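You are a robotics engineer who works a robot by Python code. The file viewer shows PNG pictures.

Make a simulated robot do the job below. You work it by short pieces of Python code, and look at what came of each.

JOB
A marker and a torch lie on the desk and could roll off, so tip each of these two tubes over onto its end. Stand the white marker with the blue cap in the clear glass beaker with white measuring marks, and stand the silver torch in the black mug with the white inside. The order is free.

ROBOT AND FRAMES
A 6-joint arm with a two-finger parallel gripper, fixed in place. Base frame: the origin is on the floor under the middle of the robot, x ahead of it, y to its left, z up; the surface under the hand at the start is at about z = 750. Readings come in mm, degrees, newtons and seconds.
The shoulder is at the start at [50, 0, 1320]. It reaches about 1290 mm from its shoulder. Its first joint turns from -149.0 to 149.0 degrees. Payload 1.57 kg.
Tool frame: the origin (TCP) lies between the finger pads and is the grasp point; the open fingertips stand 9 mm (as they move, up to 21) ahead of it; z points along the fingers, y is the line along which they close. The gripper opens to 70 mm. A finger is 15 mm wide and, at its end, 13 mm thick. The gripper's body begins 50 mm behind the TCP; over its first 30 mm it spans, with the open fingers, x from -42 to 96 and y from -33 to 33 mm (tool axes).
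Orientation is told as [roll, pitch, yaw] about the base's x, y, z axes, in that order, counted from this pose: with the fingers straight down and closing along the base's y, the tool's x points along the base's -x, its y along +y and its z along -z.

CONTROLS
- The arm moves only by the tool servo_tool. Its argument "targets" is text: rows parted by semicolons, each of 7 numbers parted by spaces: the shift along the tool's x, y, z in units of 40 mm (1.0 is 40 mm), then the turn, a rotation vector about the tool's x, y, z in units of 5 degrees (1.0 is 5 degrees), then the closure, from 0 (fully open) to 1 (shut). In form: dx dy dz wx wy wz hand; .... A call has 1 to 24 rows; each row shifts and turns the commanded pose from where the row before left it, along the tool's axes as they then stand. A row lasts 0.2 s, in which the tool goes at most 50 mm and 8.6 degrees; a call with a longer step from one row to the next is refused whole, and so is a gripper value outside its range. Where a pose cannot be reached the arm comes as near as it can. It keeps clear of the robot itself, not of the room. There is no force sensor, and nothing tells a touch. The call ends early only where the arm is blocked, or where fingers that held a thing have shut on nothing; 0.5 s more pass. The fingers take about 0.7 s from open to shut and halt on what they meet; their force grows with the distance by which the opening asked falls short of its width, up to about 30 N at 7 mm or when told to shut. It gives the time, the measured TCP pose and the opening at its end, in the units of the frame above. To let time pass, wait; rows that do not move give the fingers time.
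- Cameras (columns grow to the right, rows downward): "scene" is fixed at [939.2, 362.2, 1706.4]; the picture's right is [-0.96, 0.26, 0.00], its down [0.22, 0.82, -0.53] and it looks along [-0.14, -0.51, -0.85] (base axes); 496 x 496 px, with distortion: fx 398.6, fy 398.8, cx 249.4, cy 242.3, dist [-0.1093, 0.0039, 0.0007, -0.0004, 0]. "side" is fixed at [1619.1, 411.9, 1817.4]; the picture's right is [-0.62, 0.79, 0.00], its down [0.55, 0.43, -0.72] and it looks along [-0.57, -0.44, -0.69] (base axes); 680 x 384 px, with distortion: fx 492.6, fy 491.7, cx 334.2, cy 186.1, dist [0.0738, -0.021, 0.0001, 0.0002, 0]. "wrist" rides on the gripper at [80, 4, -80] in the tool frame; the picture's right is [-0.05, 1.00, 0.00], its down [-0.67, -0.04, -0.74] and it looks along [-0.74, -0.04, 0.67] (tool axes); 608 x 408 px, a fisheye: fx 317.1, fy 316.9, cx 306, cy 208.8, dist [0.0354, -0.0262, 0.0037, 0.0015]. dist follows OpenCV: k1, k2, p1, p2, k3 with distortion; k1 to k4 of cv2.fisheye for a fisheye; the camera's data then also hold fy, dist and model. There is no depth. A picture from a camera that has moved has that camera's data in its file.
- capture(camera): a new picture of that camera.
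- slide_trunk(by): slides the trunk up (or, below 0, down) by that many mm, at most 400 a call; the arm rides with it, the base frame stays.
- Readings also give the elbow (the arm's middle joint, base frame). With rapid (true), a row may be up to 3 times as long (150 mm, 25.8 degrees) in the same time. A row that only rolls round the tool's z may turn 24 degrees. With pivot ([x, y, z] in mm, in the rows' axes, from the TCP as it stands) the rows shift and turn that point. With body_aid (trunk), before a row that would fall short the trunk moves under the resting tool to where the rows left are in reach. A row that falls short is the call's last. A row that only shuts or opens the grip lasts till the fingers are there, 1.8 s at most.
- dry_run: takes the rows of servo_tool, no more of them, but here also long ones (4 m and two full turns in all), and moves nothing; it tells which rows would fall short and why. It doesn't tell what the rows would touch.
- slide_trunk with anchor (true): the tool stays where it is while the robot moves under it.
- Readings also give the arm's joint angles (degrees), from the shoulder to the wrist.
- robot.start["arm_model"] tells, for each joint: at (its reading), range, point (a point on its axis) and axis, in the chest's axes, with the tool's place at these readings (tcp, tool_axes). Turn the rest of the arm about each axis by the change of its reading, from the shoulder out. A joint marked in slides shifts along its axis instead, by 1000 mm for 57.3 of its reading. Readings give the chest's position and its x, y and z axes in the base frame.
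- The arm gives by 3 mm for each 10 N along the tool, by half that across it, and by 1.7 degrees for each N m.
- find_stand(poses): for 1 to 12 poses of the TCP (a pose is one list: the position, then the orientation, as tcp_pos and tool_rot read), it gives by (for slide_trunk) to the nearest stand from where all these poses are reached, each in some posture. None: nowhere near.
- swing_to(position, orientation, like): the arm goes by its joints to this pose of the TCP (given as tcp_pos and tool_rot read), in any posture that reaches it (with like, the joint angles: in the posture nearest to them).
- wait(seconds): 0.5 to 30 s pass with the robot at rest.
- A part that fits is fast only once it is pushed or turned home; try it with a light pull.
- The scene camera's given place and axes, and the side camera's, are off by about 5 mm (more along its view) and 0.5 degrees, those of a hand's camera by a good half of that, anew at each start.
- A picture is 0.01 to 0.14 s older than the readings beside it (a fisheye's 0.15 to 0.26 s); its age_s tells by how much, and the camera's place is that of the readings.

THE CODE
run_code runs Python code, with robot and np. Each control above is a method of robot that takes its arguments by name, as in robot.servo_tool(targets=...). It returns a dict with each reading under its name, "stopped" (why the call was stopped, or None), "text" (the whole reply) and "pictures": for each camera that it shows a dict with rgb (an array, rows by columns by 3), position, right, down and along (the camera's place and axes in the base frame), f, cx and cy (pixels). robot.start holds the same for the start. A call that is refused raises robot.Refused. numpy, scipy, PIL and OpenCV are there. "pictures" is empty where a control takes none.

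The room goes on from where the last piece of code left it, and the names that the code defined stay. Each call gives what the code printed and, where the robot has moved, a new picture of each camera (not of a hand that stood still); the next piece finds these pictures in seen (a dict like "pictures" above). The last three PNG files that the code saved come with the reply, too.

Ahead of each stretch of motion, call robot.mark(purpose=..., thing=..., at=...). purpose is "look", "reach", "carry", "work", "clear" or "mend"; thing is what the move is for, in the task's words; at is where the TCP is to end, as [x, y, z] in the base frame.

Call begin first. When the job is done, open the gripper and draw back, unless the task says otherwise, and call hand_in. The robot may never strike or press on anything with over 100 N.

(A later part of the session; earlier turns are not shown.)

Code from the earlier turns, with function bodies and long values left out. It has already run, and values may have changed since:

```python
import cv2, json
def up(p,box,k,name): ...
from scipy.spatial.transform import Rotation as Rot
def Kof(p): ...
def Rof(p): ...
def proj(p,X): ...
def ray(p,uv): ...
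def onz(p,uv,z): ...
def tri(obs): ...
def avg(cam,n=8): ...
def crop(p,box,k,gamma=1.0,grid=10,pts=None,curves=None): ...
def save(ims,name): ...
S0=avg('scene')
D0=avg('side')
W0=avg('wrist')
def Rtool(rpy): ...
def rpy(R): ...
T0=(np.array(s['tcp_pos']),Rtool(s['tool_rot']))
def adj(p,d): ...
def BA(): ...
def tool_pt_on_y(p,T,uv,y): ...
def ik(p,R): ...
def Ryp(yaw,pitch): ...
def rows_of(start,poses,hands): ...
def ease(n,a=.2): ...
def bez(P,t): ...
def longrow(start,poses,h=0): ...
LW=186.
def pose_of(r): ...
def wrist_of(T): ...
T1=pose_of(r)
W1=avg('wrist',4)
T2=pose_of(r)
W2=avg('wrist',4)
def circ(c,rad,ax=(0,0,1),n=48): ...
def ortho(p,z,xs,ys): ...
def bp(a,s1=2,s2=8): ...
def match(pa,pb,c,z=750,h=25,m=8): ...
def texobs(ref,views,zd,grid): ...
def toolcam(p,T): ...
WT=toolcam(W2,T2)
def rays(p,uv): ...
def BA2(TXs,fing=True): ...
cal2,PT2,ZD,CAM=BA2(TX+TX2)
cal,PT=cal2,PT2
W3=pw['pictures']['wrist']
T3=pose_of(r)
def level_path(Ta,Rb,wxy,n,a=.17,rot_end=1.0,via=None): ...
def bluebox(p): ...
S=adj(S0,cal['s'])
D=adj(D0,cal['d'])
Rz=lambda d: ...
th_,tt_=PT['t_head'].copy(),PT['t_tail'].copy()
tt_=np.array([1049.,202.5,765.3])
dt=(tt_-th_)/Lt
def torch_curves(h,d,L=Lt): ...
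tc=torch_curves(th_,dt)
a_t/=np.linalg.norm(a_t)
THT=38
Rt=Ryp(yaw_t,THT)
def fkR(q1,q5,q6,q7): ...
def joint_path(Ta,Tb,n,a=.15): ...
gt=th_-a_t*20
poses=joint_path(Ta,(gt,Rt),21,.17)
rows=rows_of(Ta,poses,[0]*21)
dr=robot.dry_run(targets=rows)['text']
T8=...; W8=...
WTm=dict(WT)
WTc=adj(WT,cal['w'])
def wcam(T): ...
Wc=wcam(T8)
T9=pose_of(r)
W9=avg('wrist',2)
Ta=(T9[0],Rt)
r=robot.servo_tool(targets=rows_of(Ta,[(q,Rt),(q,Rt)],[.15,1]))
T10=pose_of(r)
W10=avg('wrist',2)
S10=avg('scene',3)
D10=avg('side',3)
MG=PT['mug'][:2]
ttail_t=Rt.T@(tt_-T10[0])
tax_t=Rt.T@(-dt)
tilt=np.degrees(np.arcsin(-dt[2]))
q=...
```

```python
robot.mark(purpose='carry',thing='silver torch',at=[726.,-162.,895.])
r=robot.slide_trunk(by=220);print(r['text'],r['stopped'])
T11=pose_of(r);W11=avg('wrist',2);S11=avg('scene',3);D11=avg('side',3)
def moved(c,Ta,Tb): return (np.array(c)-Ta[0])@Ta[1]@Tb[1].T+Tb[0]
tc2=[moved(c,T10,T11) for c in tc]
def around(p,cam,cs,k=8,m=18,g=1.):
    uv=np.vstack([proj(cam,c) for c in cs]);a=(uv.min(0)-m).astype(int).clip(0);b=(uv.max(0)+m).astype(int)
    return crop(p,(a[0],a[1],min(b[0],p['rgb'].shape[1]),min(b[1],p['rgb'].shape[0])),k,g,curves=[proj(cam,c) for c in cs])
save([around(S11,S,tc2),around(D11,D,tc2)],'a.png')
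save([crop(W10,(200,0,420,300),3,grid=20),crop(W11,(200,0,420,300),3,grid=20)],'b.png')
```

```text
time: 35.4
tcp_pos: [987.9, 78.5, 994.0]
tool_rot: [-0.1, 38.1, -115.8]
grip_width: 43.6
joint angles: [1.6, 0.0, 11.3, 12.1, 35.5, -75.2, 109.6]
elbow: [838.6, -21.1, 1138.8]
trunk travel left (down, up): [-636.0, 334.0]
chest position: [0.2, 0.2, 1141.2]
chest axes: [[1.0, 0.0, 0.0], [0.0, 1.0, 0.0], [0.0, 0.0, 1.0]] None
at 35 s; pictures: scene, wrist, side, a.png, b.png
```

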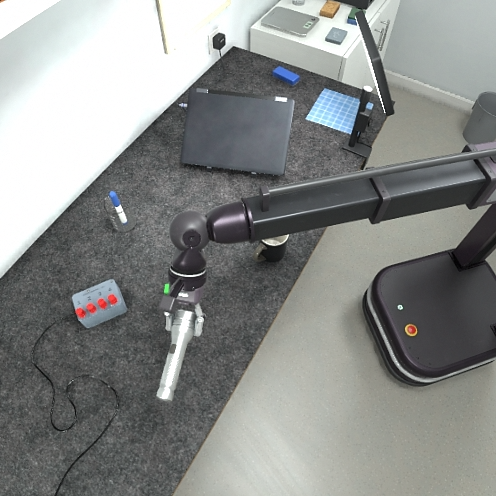

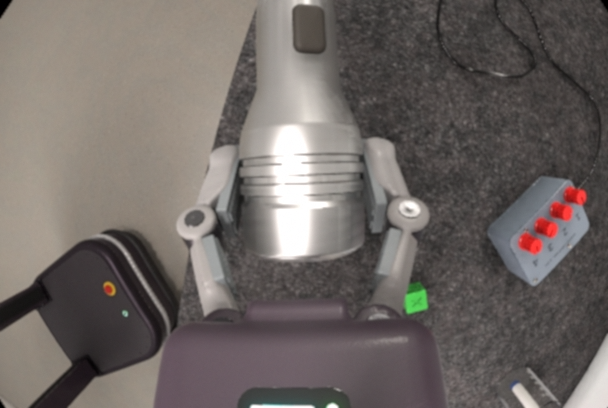

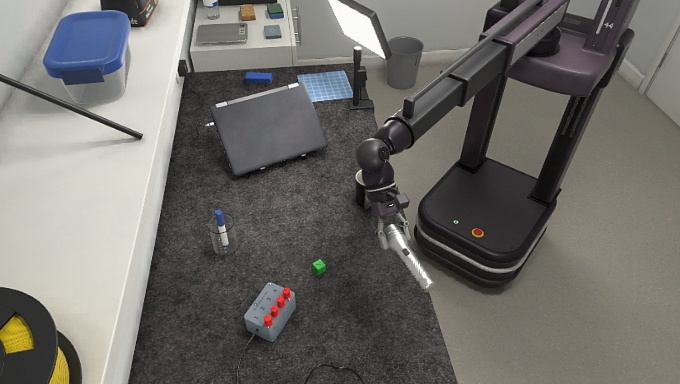

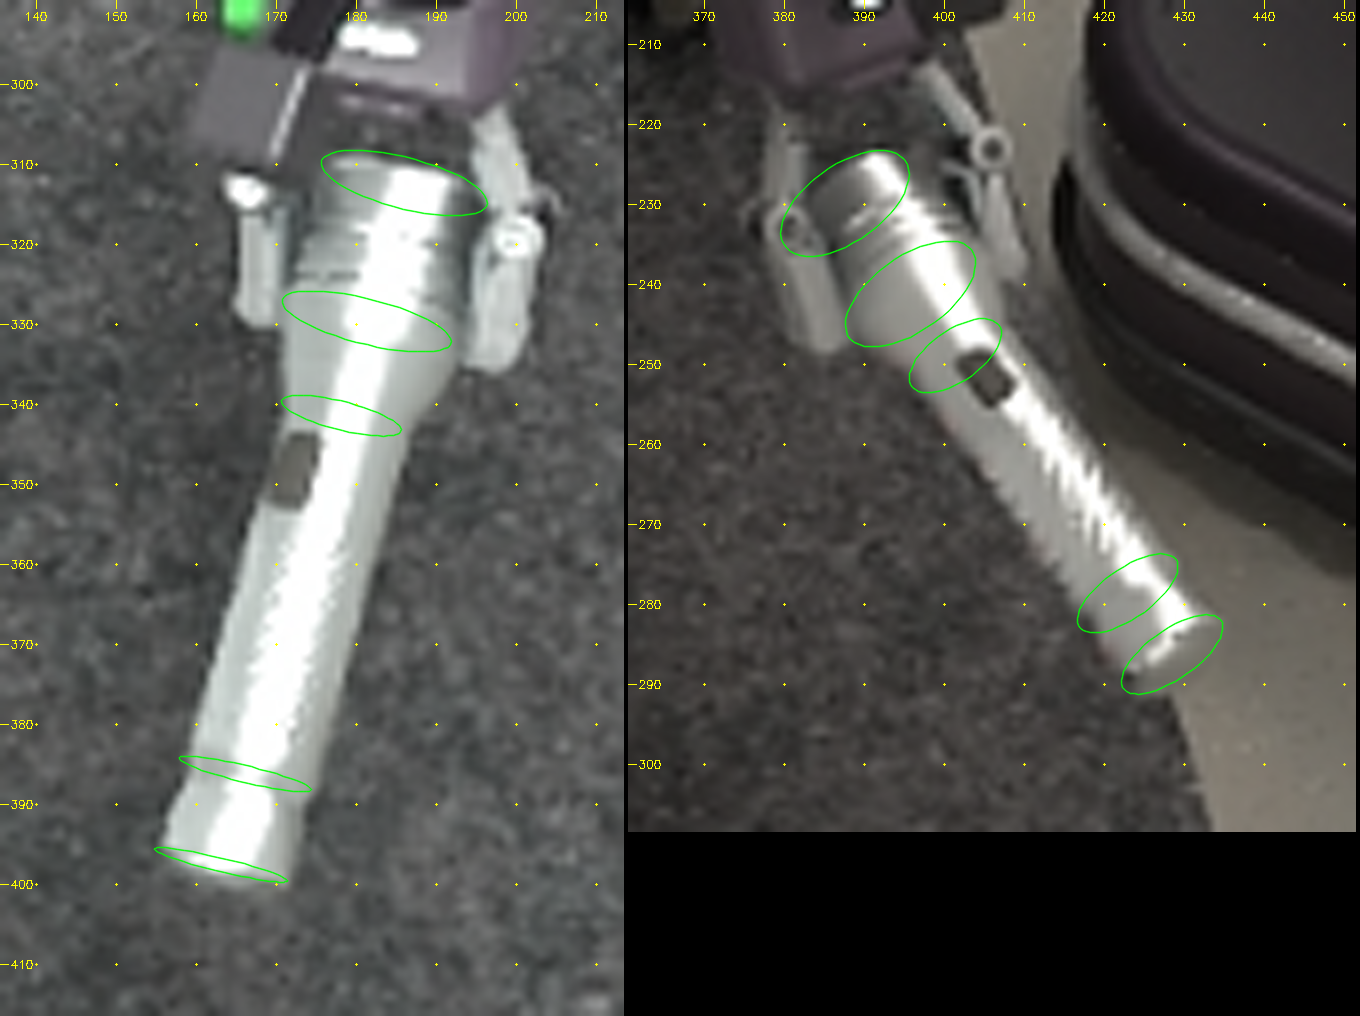

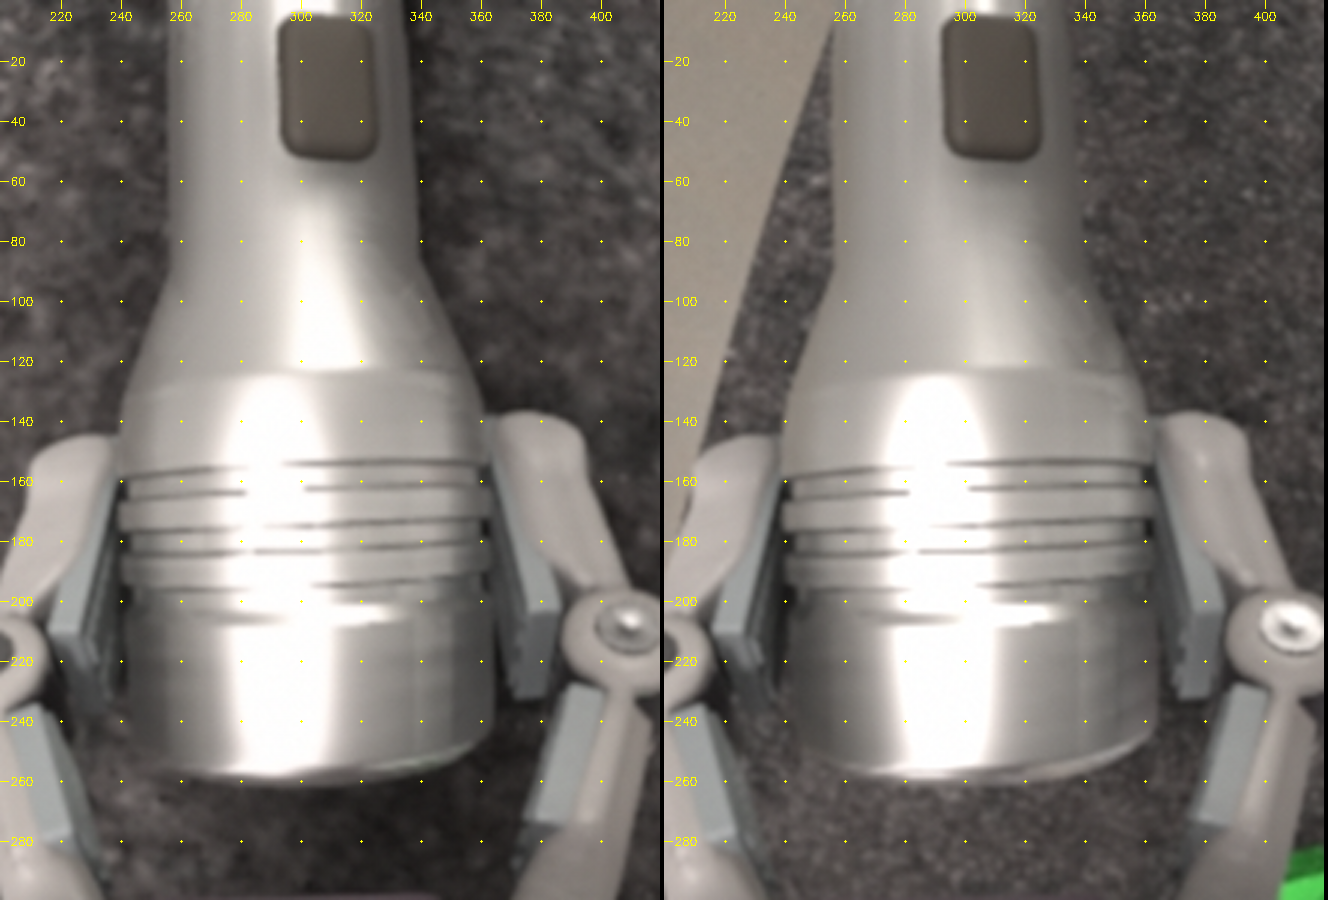

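```python
ttail_t=Rt.T@(tt_-np.array([987.7,78.7,774.6]));ttail_t[1]=0
Rf=Ryp(-90,THT+3-90);wf=np.r_[MG,0]-Rf@(ttail_t+[0,0,LW])
Ta=(np.array([987.7,78.7,994.4]),Rt)
poses=level_path(Ta,Rf,wf[:2],18,a=.22,rot_end=.84)
for q,Q in poses[8:]:
    t=q+Q@ttail_t;print('tail',t,round(np.linalg.norm(t[:2]-MG)))
rows=rows_of(Ta,poses,[1]*18)
dr=robot.dry_run(targets=rows)['text'];print(dr)
ok=all((q+Q@ttail_t)[2]>865 or np.linalg.norm((q+Q@ttail_t)[:2]-MG)>70 for q,Q in poses)
if dr.startswith('every row') and ok:
    r=robot.servo_tool(targets=rows);print(r['text'],r['stopped'],poses[-1][0])
    T12=pose_of(r);W12=avg('wrist',2);S12=avg('scene',3);D12=avg('side',3)
    tl=T12[0]+T12[1]@ttail_t;print(tl)
    def upright(tl): return [circ(tl+[0,0,h_],r_) for h_,r_ in [(0,15.5),(20,15.5),(122,22),(160,22)]]
    cs2=upright(tl)+[circ(PT['mug'],38.5)]
    save([around(S12,S,cs2,9,g=.8),around(D12,D,cs2,9,g=.8)],'a.png')
```

```text
tail [859.5  -9.3 845.7] 205
tail [835.9 -46.  845.6] 162
tail [813.6 -82.7 850.3] 120
tail [ 792.5 -118.7  859.9] 81
tail [ 773.9 -145.1  870.3] 52
tail [ 757.1 -160.4  877.8] 31
tail [ 743.3 -165.4  880.5] 17
tail [ 733.8 -165.3  880.5] 8
tail [ 728.  -165.3  880.5] 2
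tail [ 726.1 -165.2  880.5] 0
every row is in reach
time: 39.2
tcp_pos: [727.3, -164.9, 1020.4]
tool_rot: [0.5, -48.9, -90.1]
grip_width: 43.6
joint angles: [2.1, 0.0, 5.2, 6.0, -48.8, -88.0, 88.7]
elbow: [624.9, -23.3, 1140.1]
joints allow a turn about the tool's z of: [80.0, -260.0]
trunk travel left (down, up): [-636.0, 334.0]
chest position: [0.3, 0.2, 1141.7]
chest axes: [[1.0, 0.0, -0.0001], [0.0, 1.0, 0.0], [0.0001, 0.0, 1.0]] None [ 726.1 -163.2 1018.9]
[ 728.1 -166.7  882. ]
at 39 s; pictures: scene, wrist, side, a.png
```

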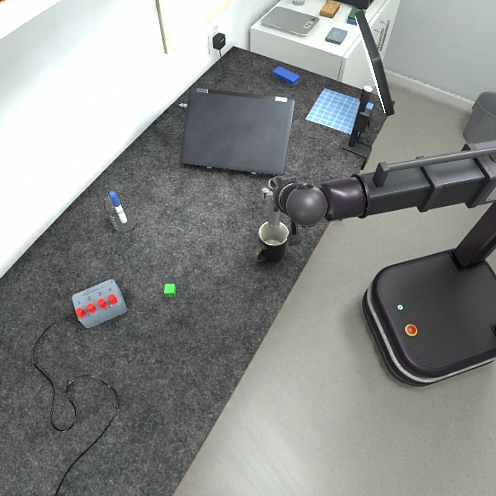

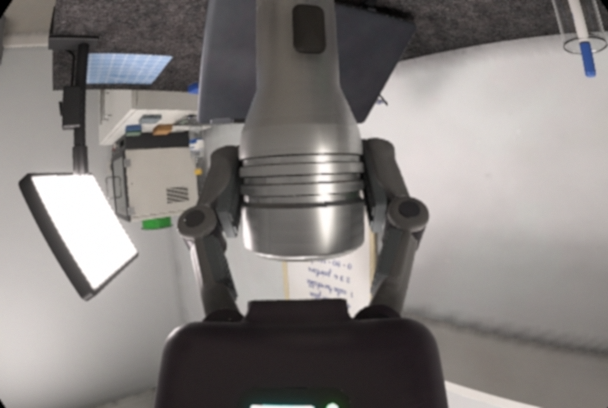

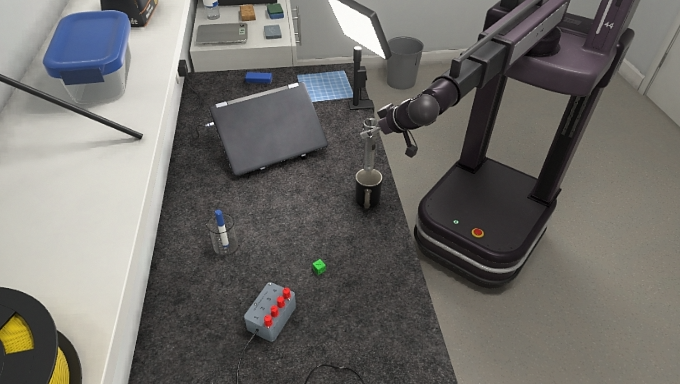

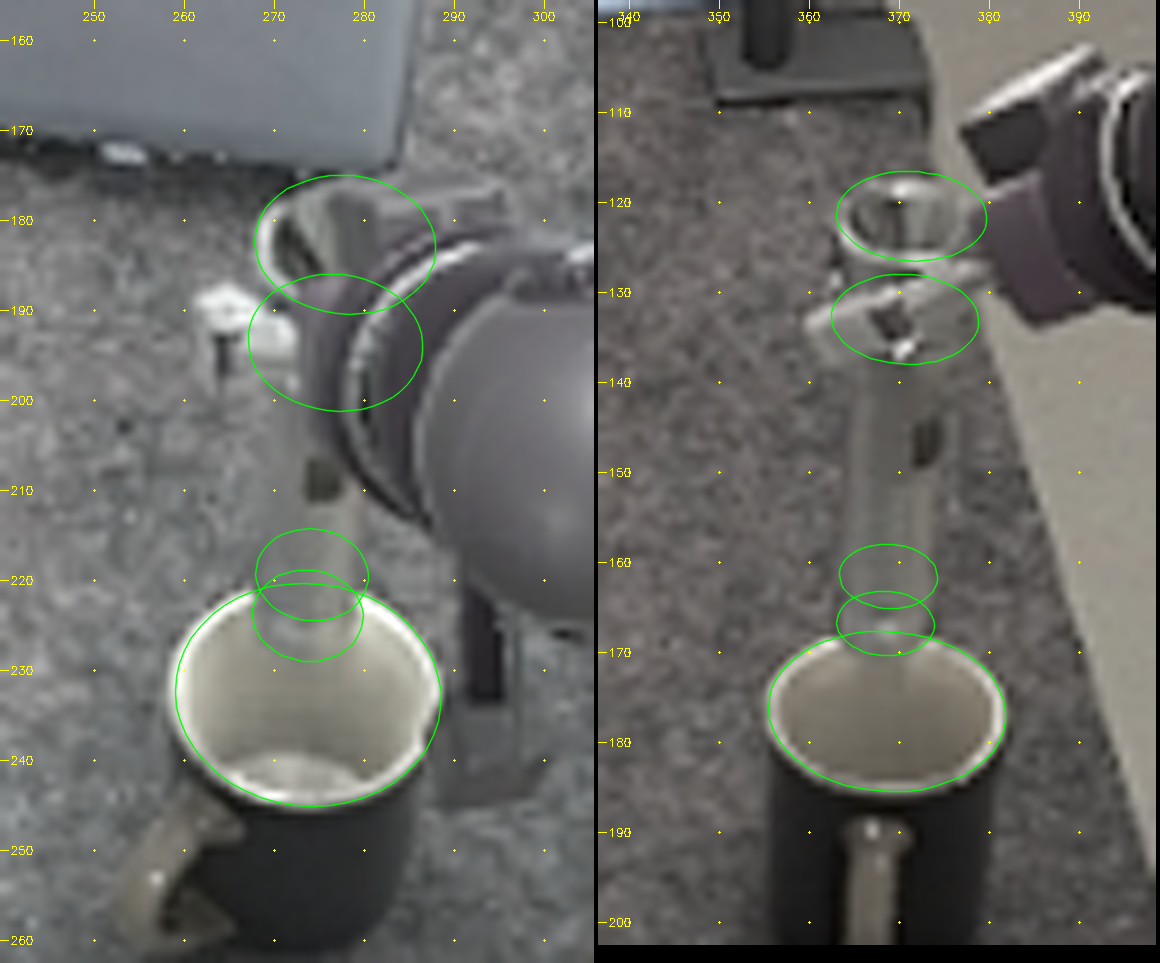

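```python
for cam,uv in [(S,(271.8,239.2)),(CAM[id(W2)],(486,287))]:
    print([(z,round(float(np.linalg.norm(onz(cam,uv,z)[:2]-MG)),1)) for z in (752,755,758,761,765,770)])
cs3=[circ([*MG,757],31)]
save([crop(S0,(252,215,294,265),16,1.8,curves=[proj(S,c) for c in cs3]),crop(W2,(440,240,540,340),8,1.2,curves=[proj(CAM[id(W2)],c) for c in cs3])],'a.png')
```

```text
[(752, 36.9), (755, 35.0), (758, 33.1), (761, 31.2), (765, 28.7), (770, 25.6)]
[(752, 37.1), (755, 34.8), (758, 32.5), (761, 30.2), (765, 27.2), (770, 23.4)]
at 39 s; pictures: a.png
```

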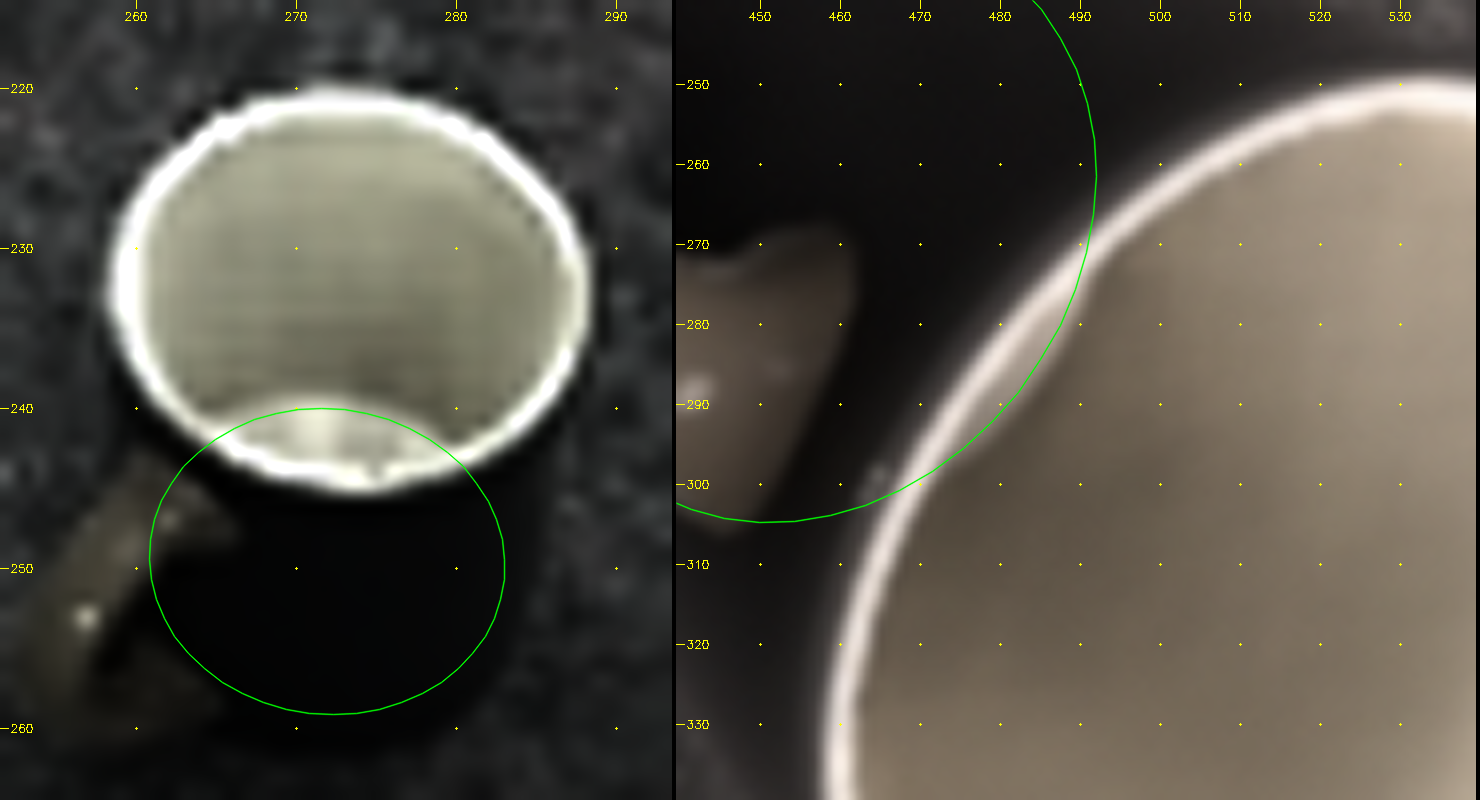

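```python
r=robot.slide_trunk(by=-125.5);print(r['text'],r['stopped'])
T13=pose_of(r);W13=avg('wrist',2);S13=avg('scene',3);D13=avg('side',3)
tl=T13[0]+T13[1]@ttail_t;print(tl)
cs2=upright(tl)[2:]+[circ(PT['mug'],38.5)]
save([around(S13,S,cs2,9,g=.8),around(D13,D,cs2,9,g=.8)],'a.png')
save([crop(W12,(200,0,420,300),3,grid=20),crop(W13,(200,0,420,300),3,grid=20)],'b.png')
```

```text
time: 41.1
tcp_pos: [726.2, -162.3, 896.2]
tool_rot: [0.8, -49.5, -90.3]
grip_width: 43.6
joint angles: [1.8, 0.0, 5.2, 6.0, -49.5, -88.1, 88.9]
elbow: [625.6, -19.3, 1014.9]
trunk travel left (down, up): [-510.0, 460.0]
chest position: [-1.7, 0.9, 1015.1]
chest axes: [[1.0, 0.0, 0.0013], [0.0, 1.0, -0.0002], [-0.0013, 0.0002, 1.0]] None
[ 727.5 -165.6  757.8]
at 41 s; pictures: scene, wrist, side, a.png, b.png
```

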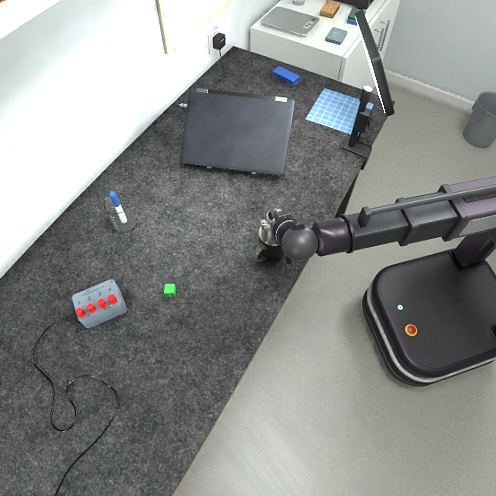

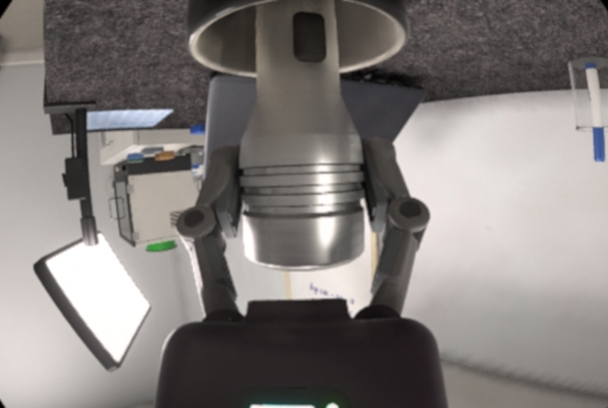

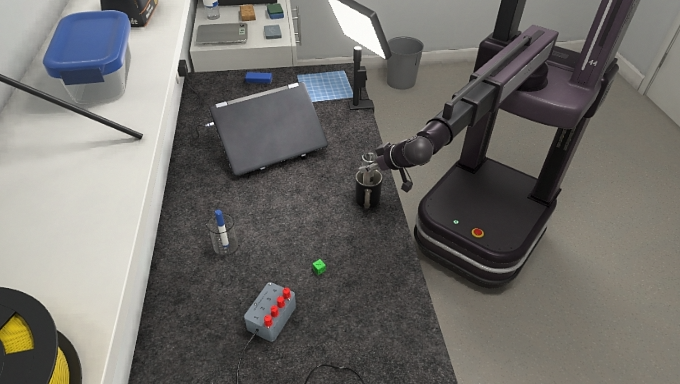

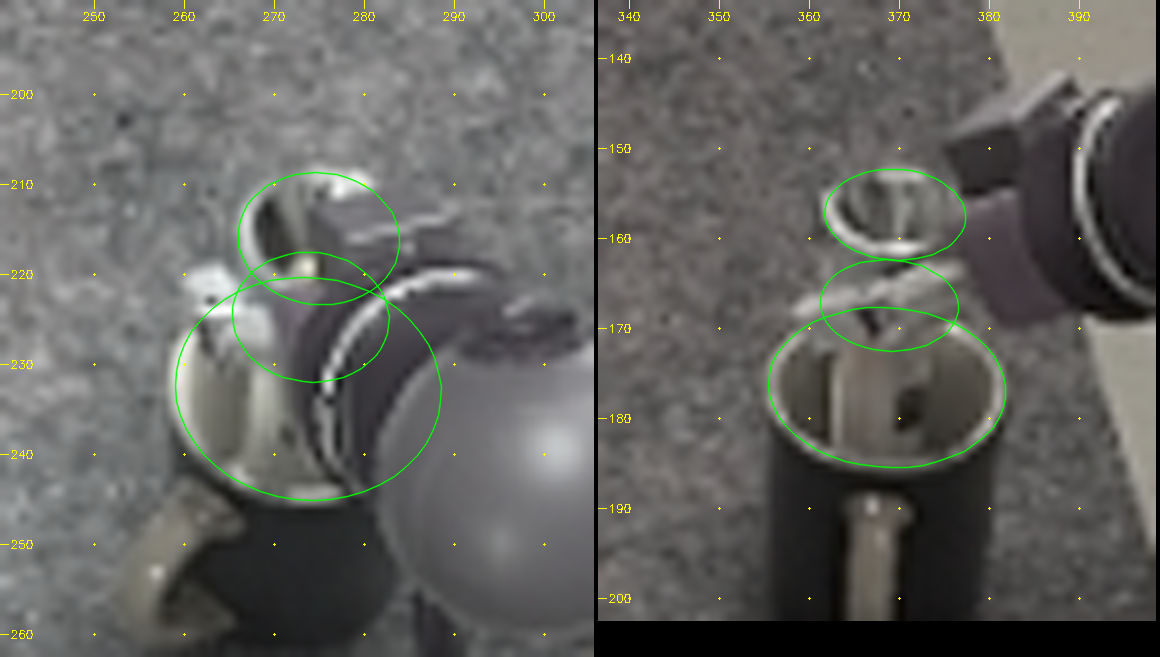

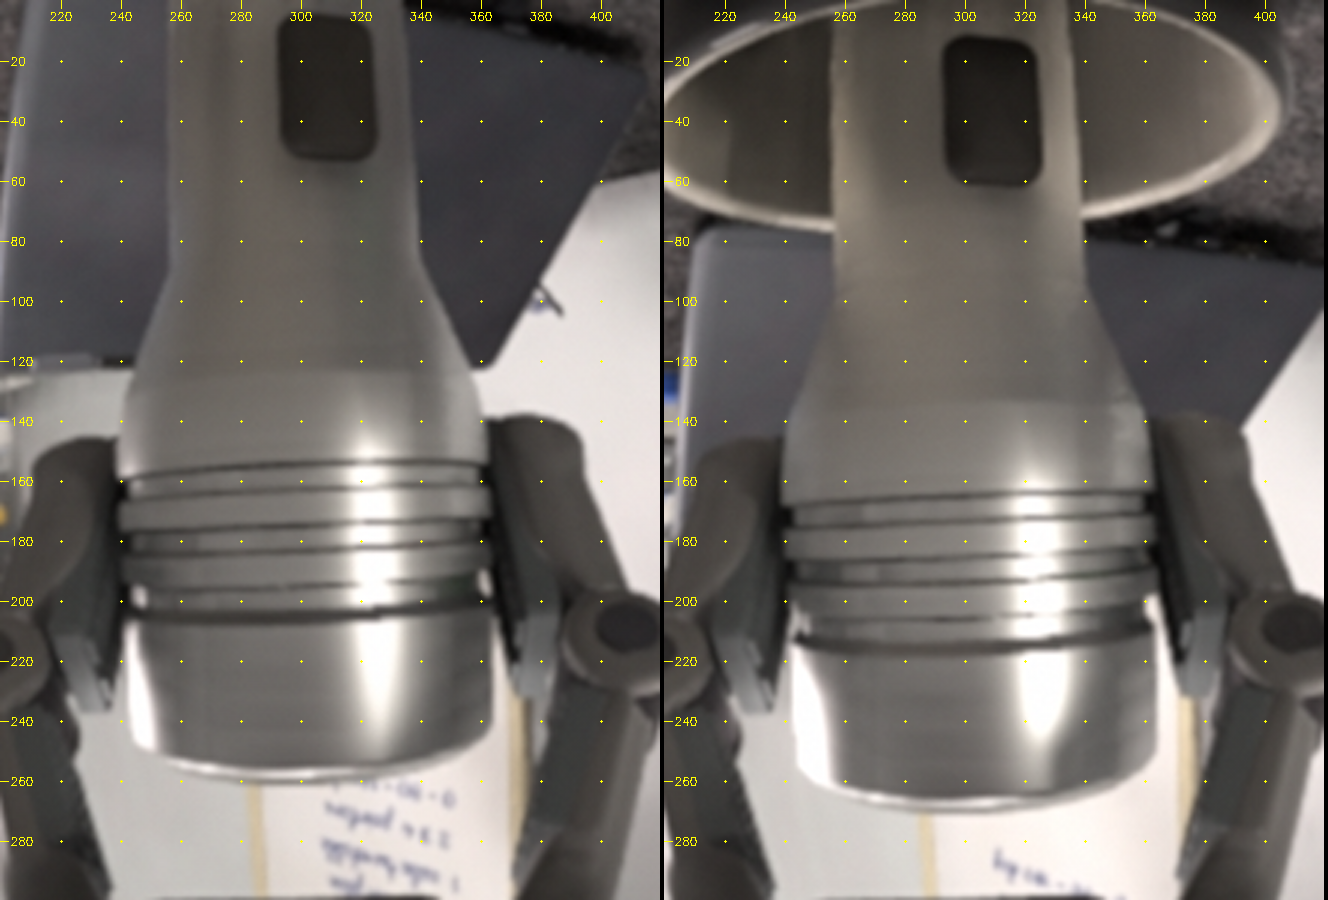

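```python
Ta=(T13[0],Rf)
back=[0,0,0,0,0,0,6,20,42,68,92,110,120];hands=[.46,.40,.34,.27,.14,0,0,0,0,0,0,0,0]
poses=[(Ta[0]+np.array([0,b,0.]),Rf) for b in back]
rows=rows_of(Ta,poses,hands)
dr=robot.dry_run(targets=rows)['text'];print(dr)
if dr.startswith('every row'):
    robot.mark(purpose='clear',thing='silver torch',at=[float(v) for v in poses[-1][0]])
    r=robot.servo_tool(targets=rows);print(r['text'],r['stopped'])
    S14=avg('scene',4);D14=avg('side',4)
    save([around(S14,S,cs2,9,m=24,g=.8),around(D14,D,cs2,9,m=28,g=.8)],'a.png')
    df=lambda a,b:cv2.resize(np.clip(cv2.absdiff(a['rgb'],b['rgb']).astype(int)*3,0,255).astype(np.uint8),None,fx=1.5,fy=1.5)
    save([df(S14,S0),df(D14,D0)],'b.png')
```

```text
every row is in reach
time: 44.7
tcp_pos: [726.7, -43.5, 892.6]
tool_rot: [0.6, -48.8, -90.2]
grip_width: 69.9
joint angles: [-8.1, 0.0, 5.4, 6.2, -48.6, -95.6, 95.5]
elbow: [625.3, 82.3, 1016.6]
joints allow a turn about the tool's z of: [70.0, -260.0]
trunk travel left (down, up): [-510.0, 460.0]
chest position: [0.2, -0.4, 1014.6]
chest axes: [[1.0, 0.0, 0.0], [0.0, 1.0, -0.0001], [0.0, 0.0001, 1.0]] None
at 45 s; pictures: scene, wrist, side, a.png, b.png
```

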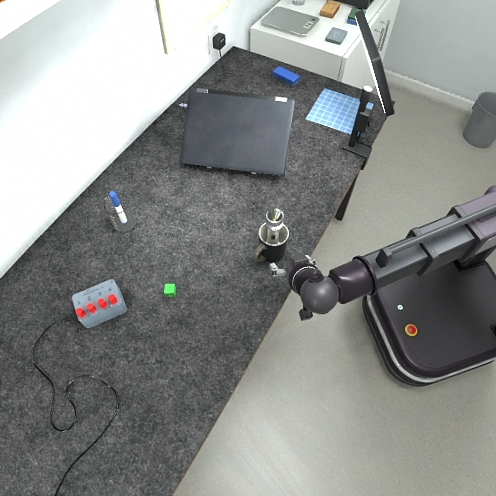

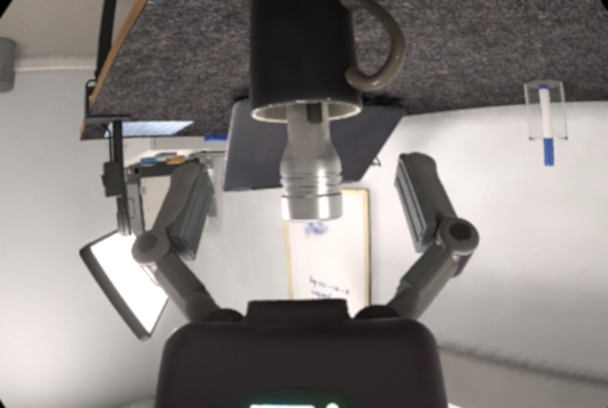

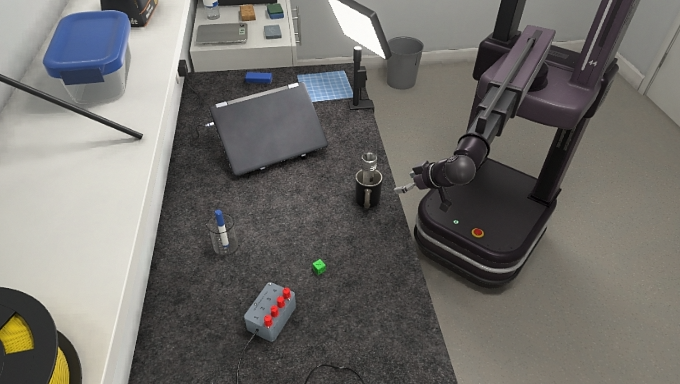

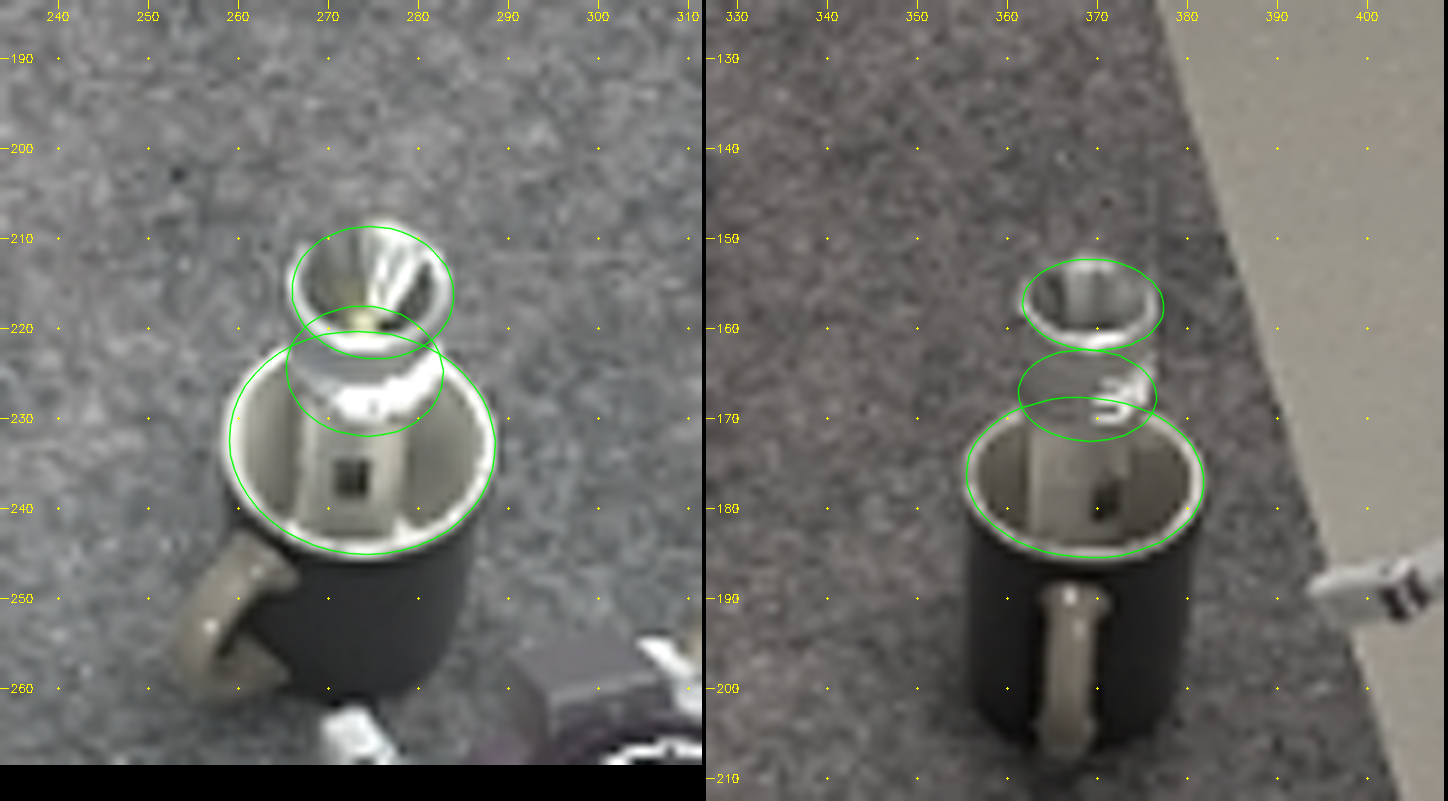

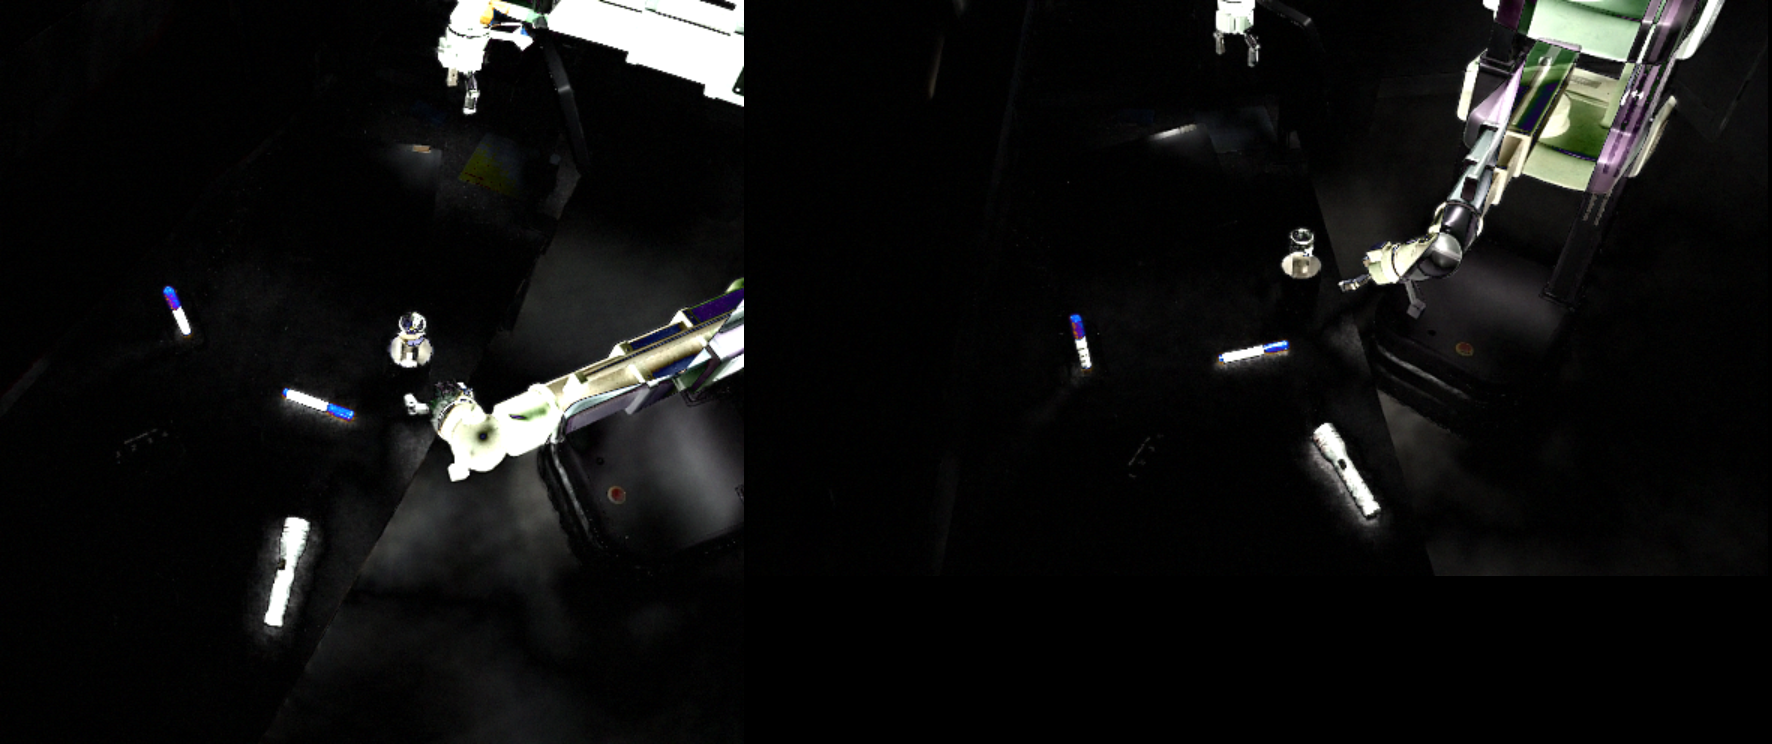

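Request:
hand_in()

```text
Handed in.
```

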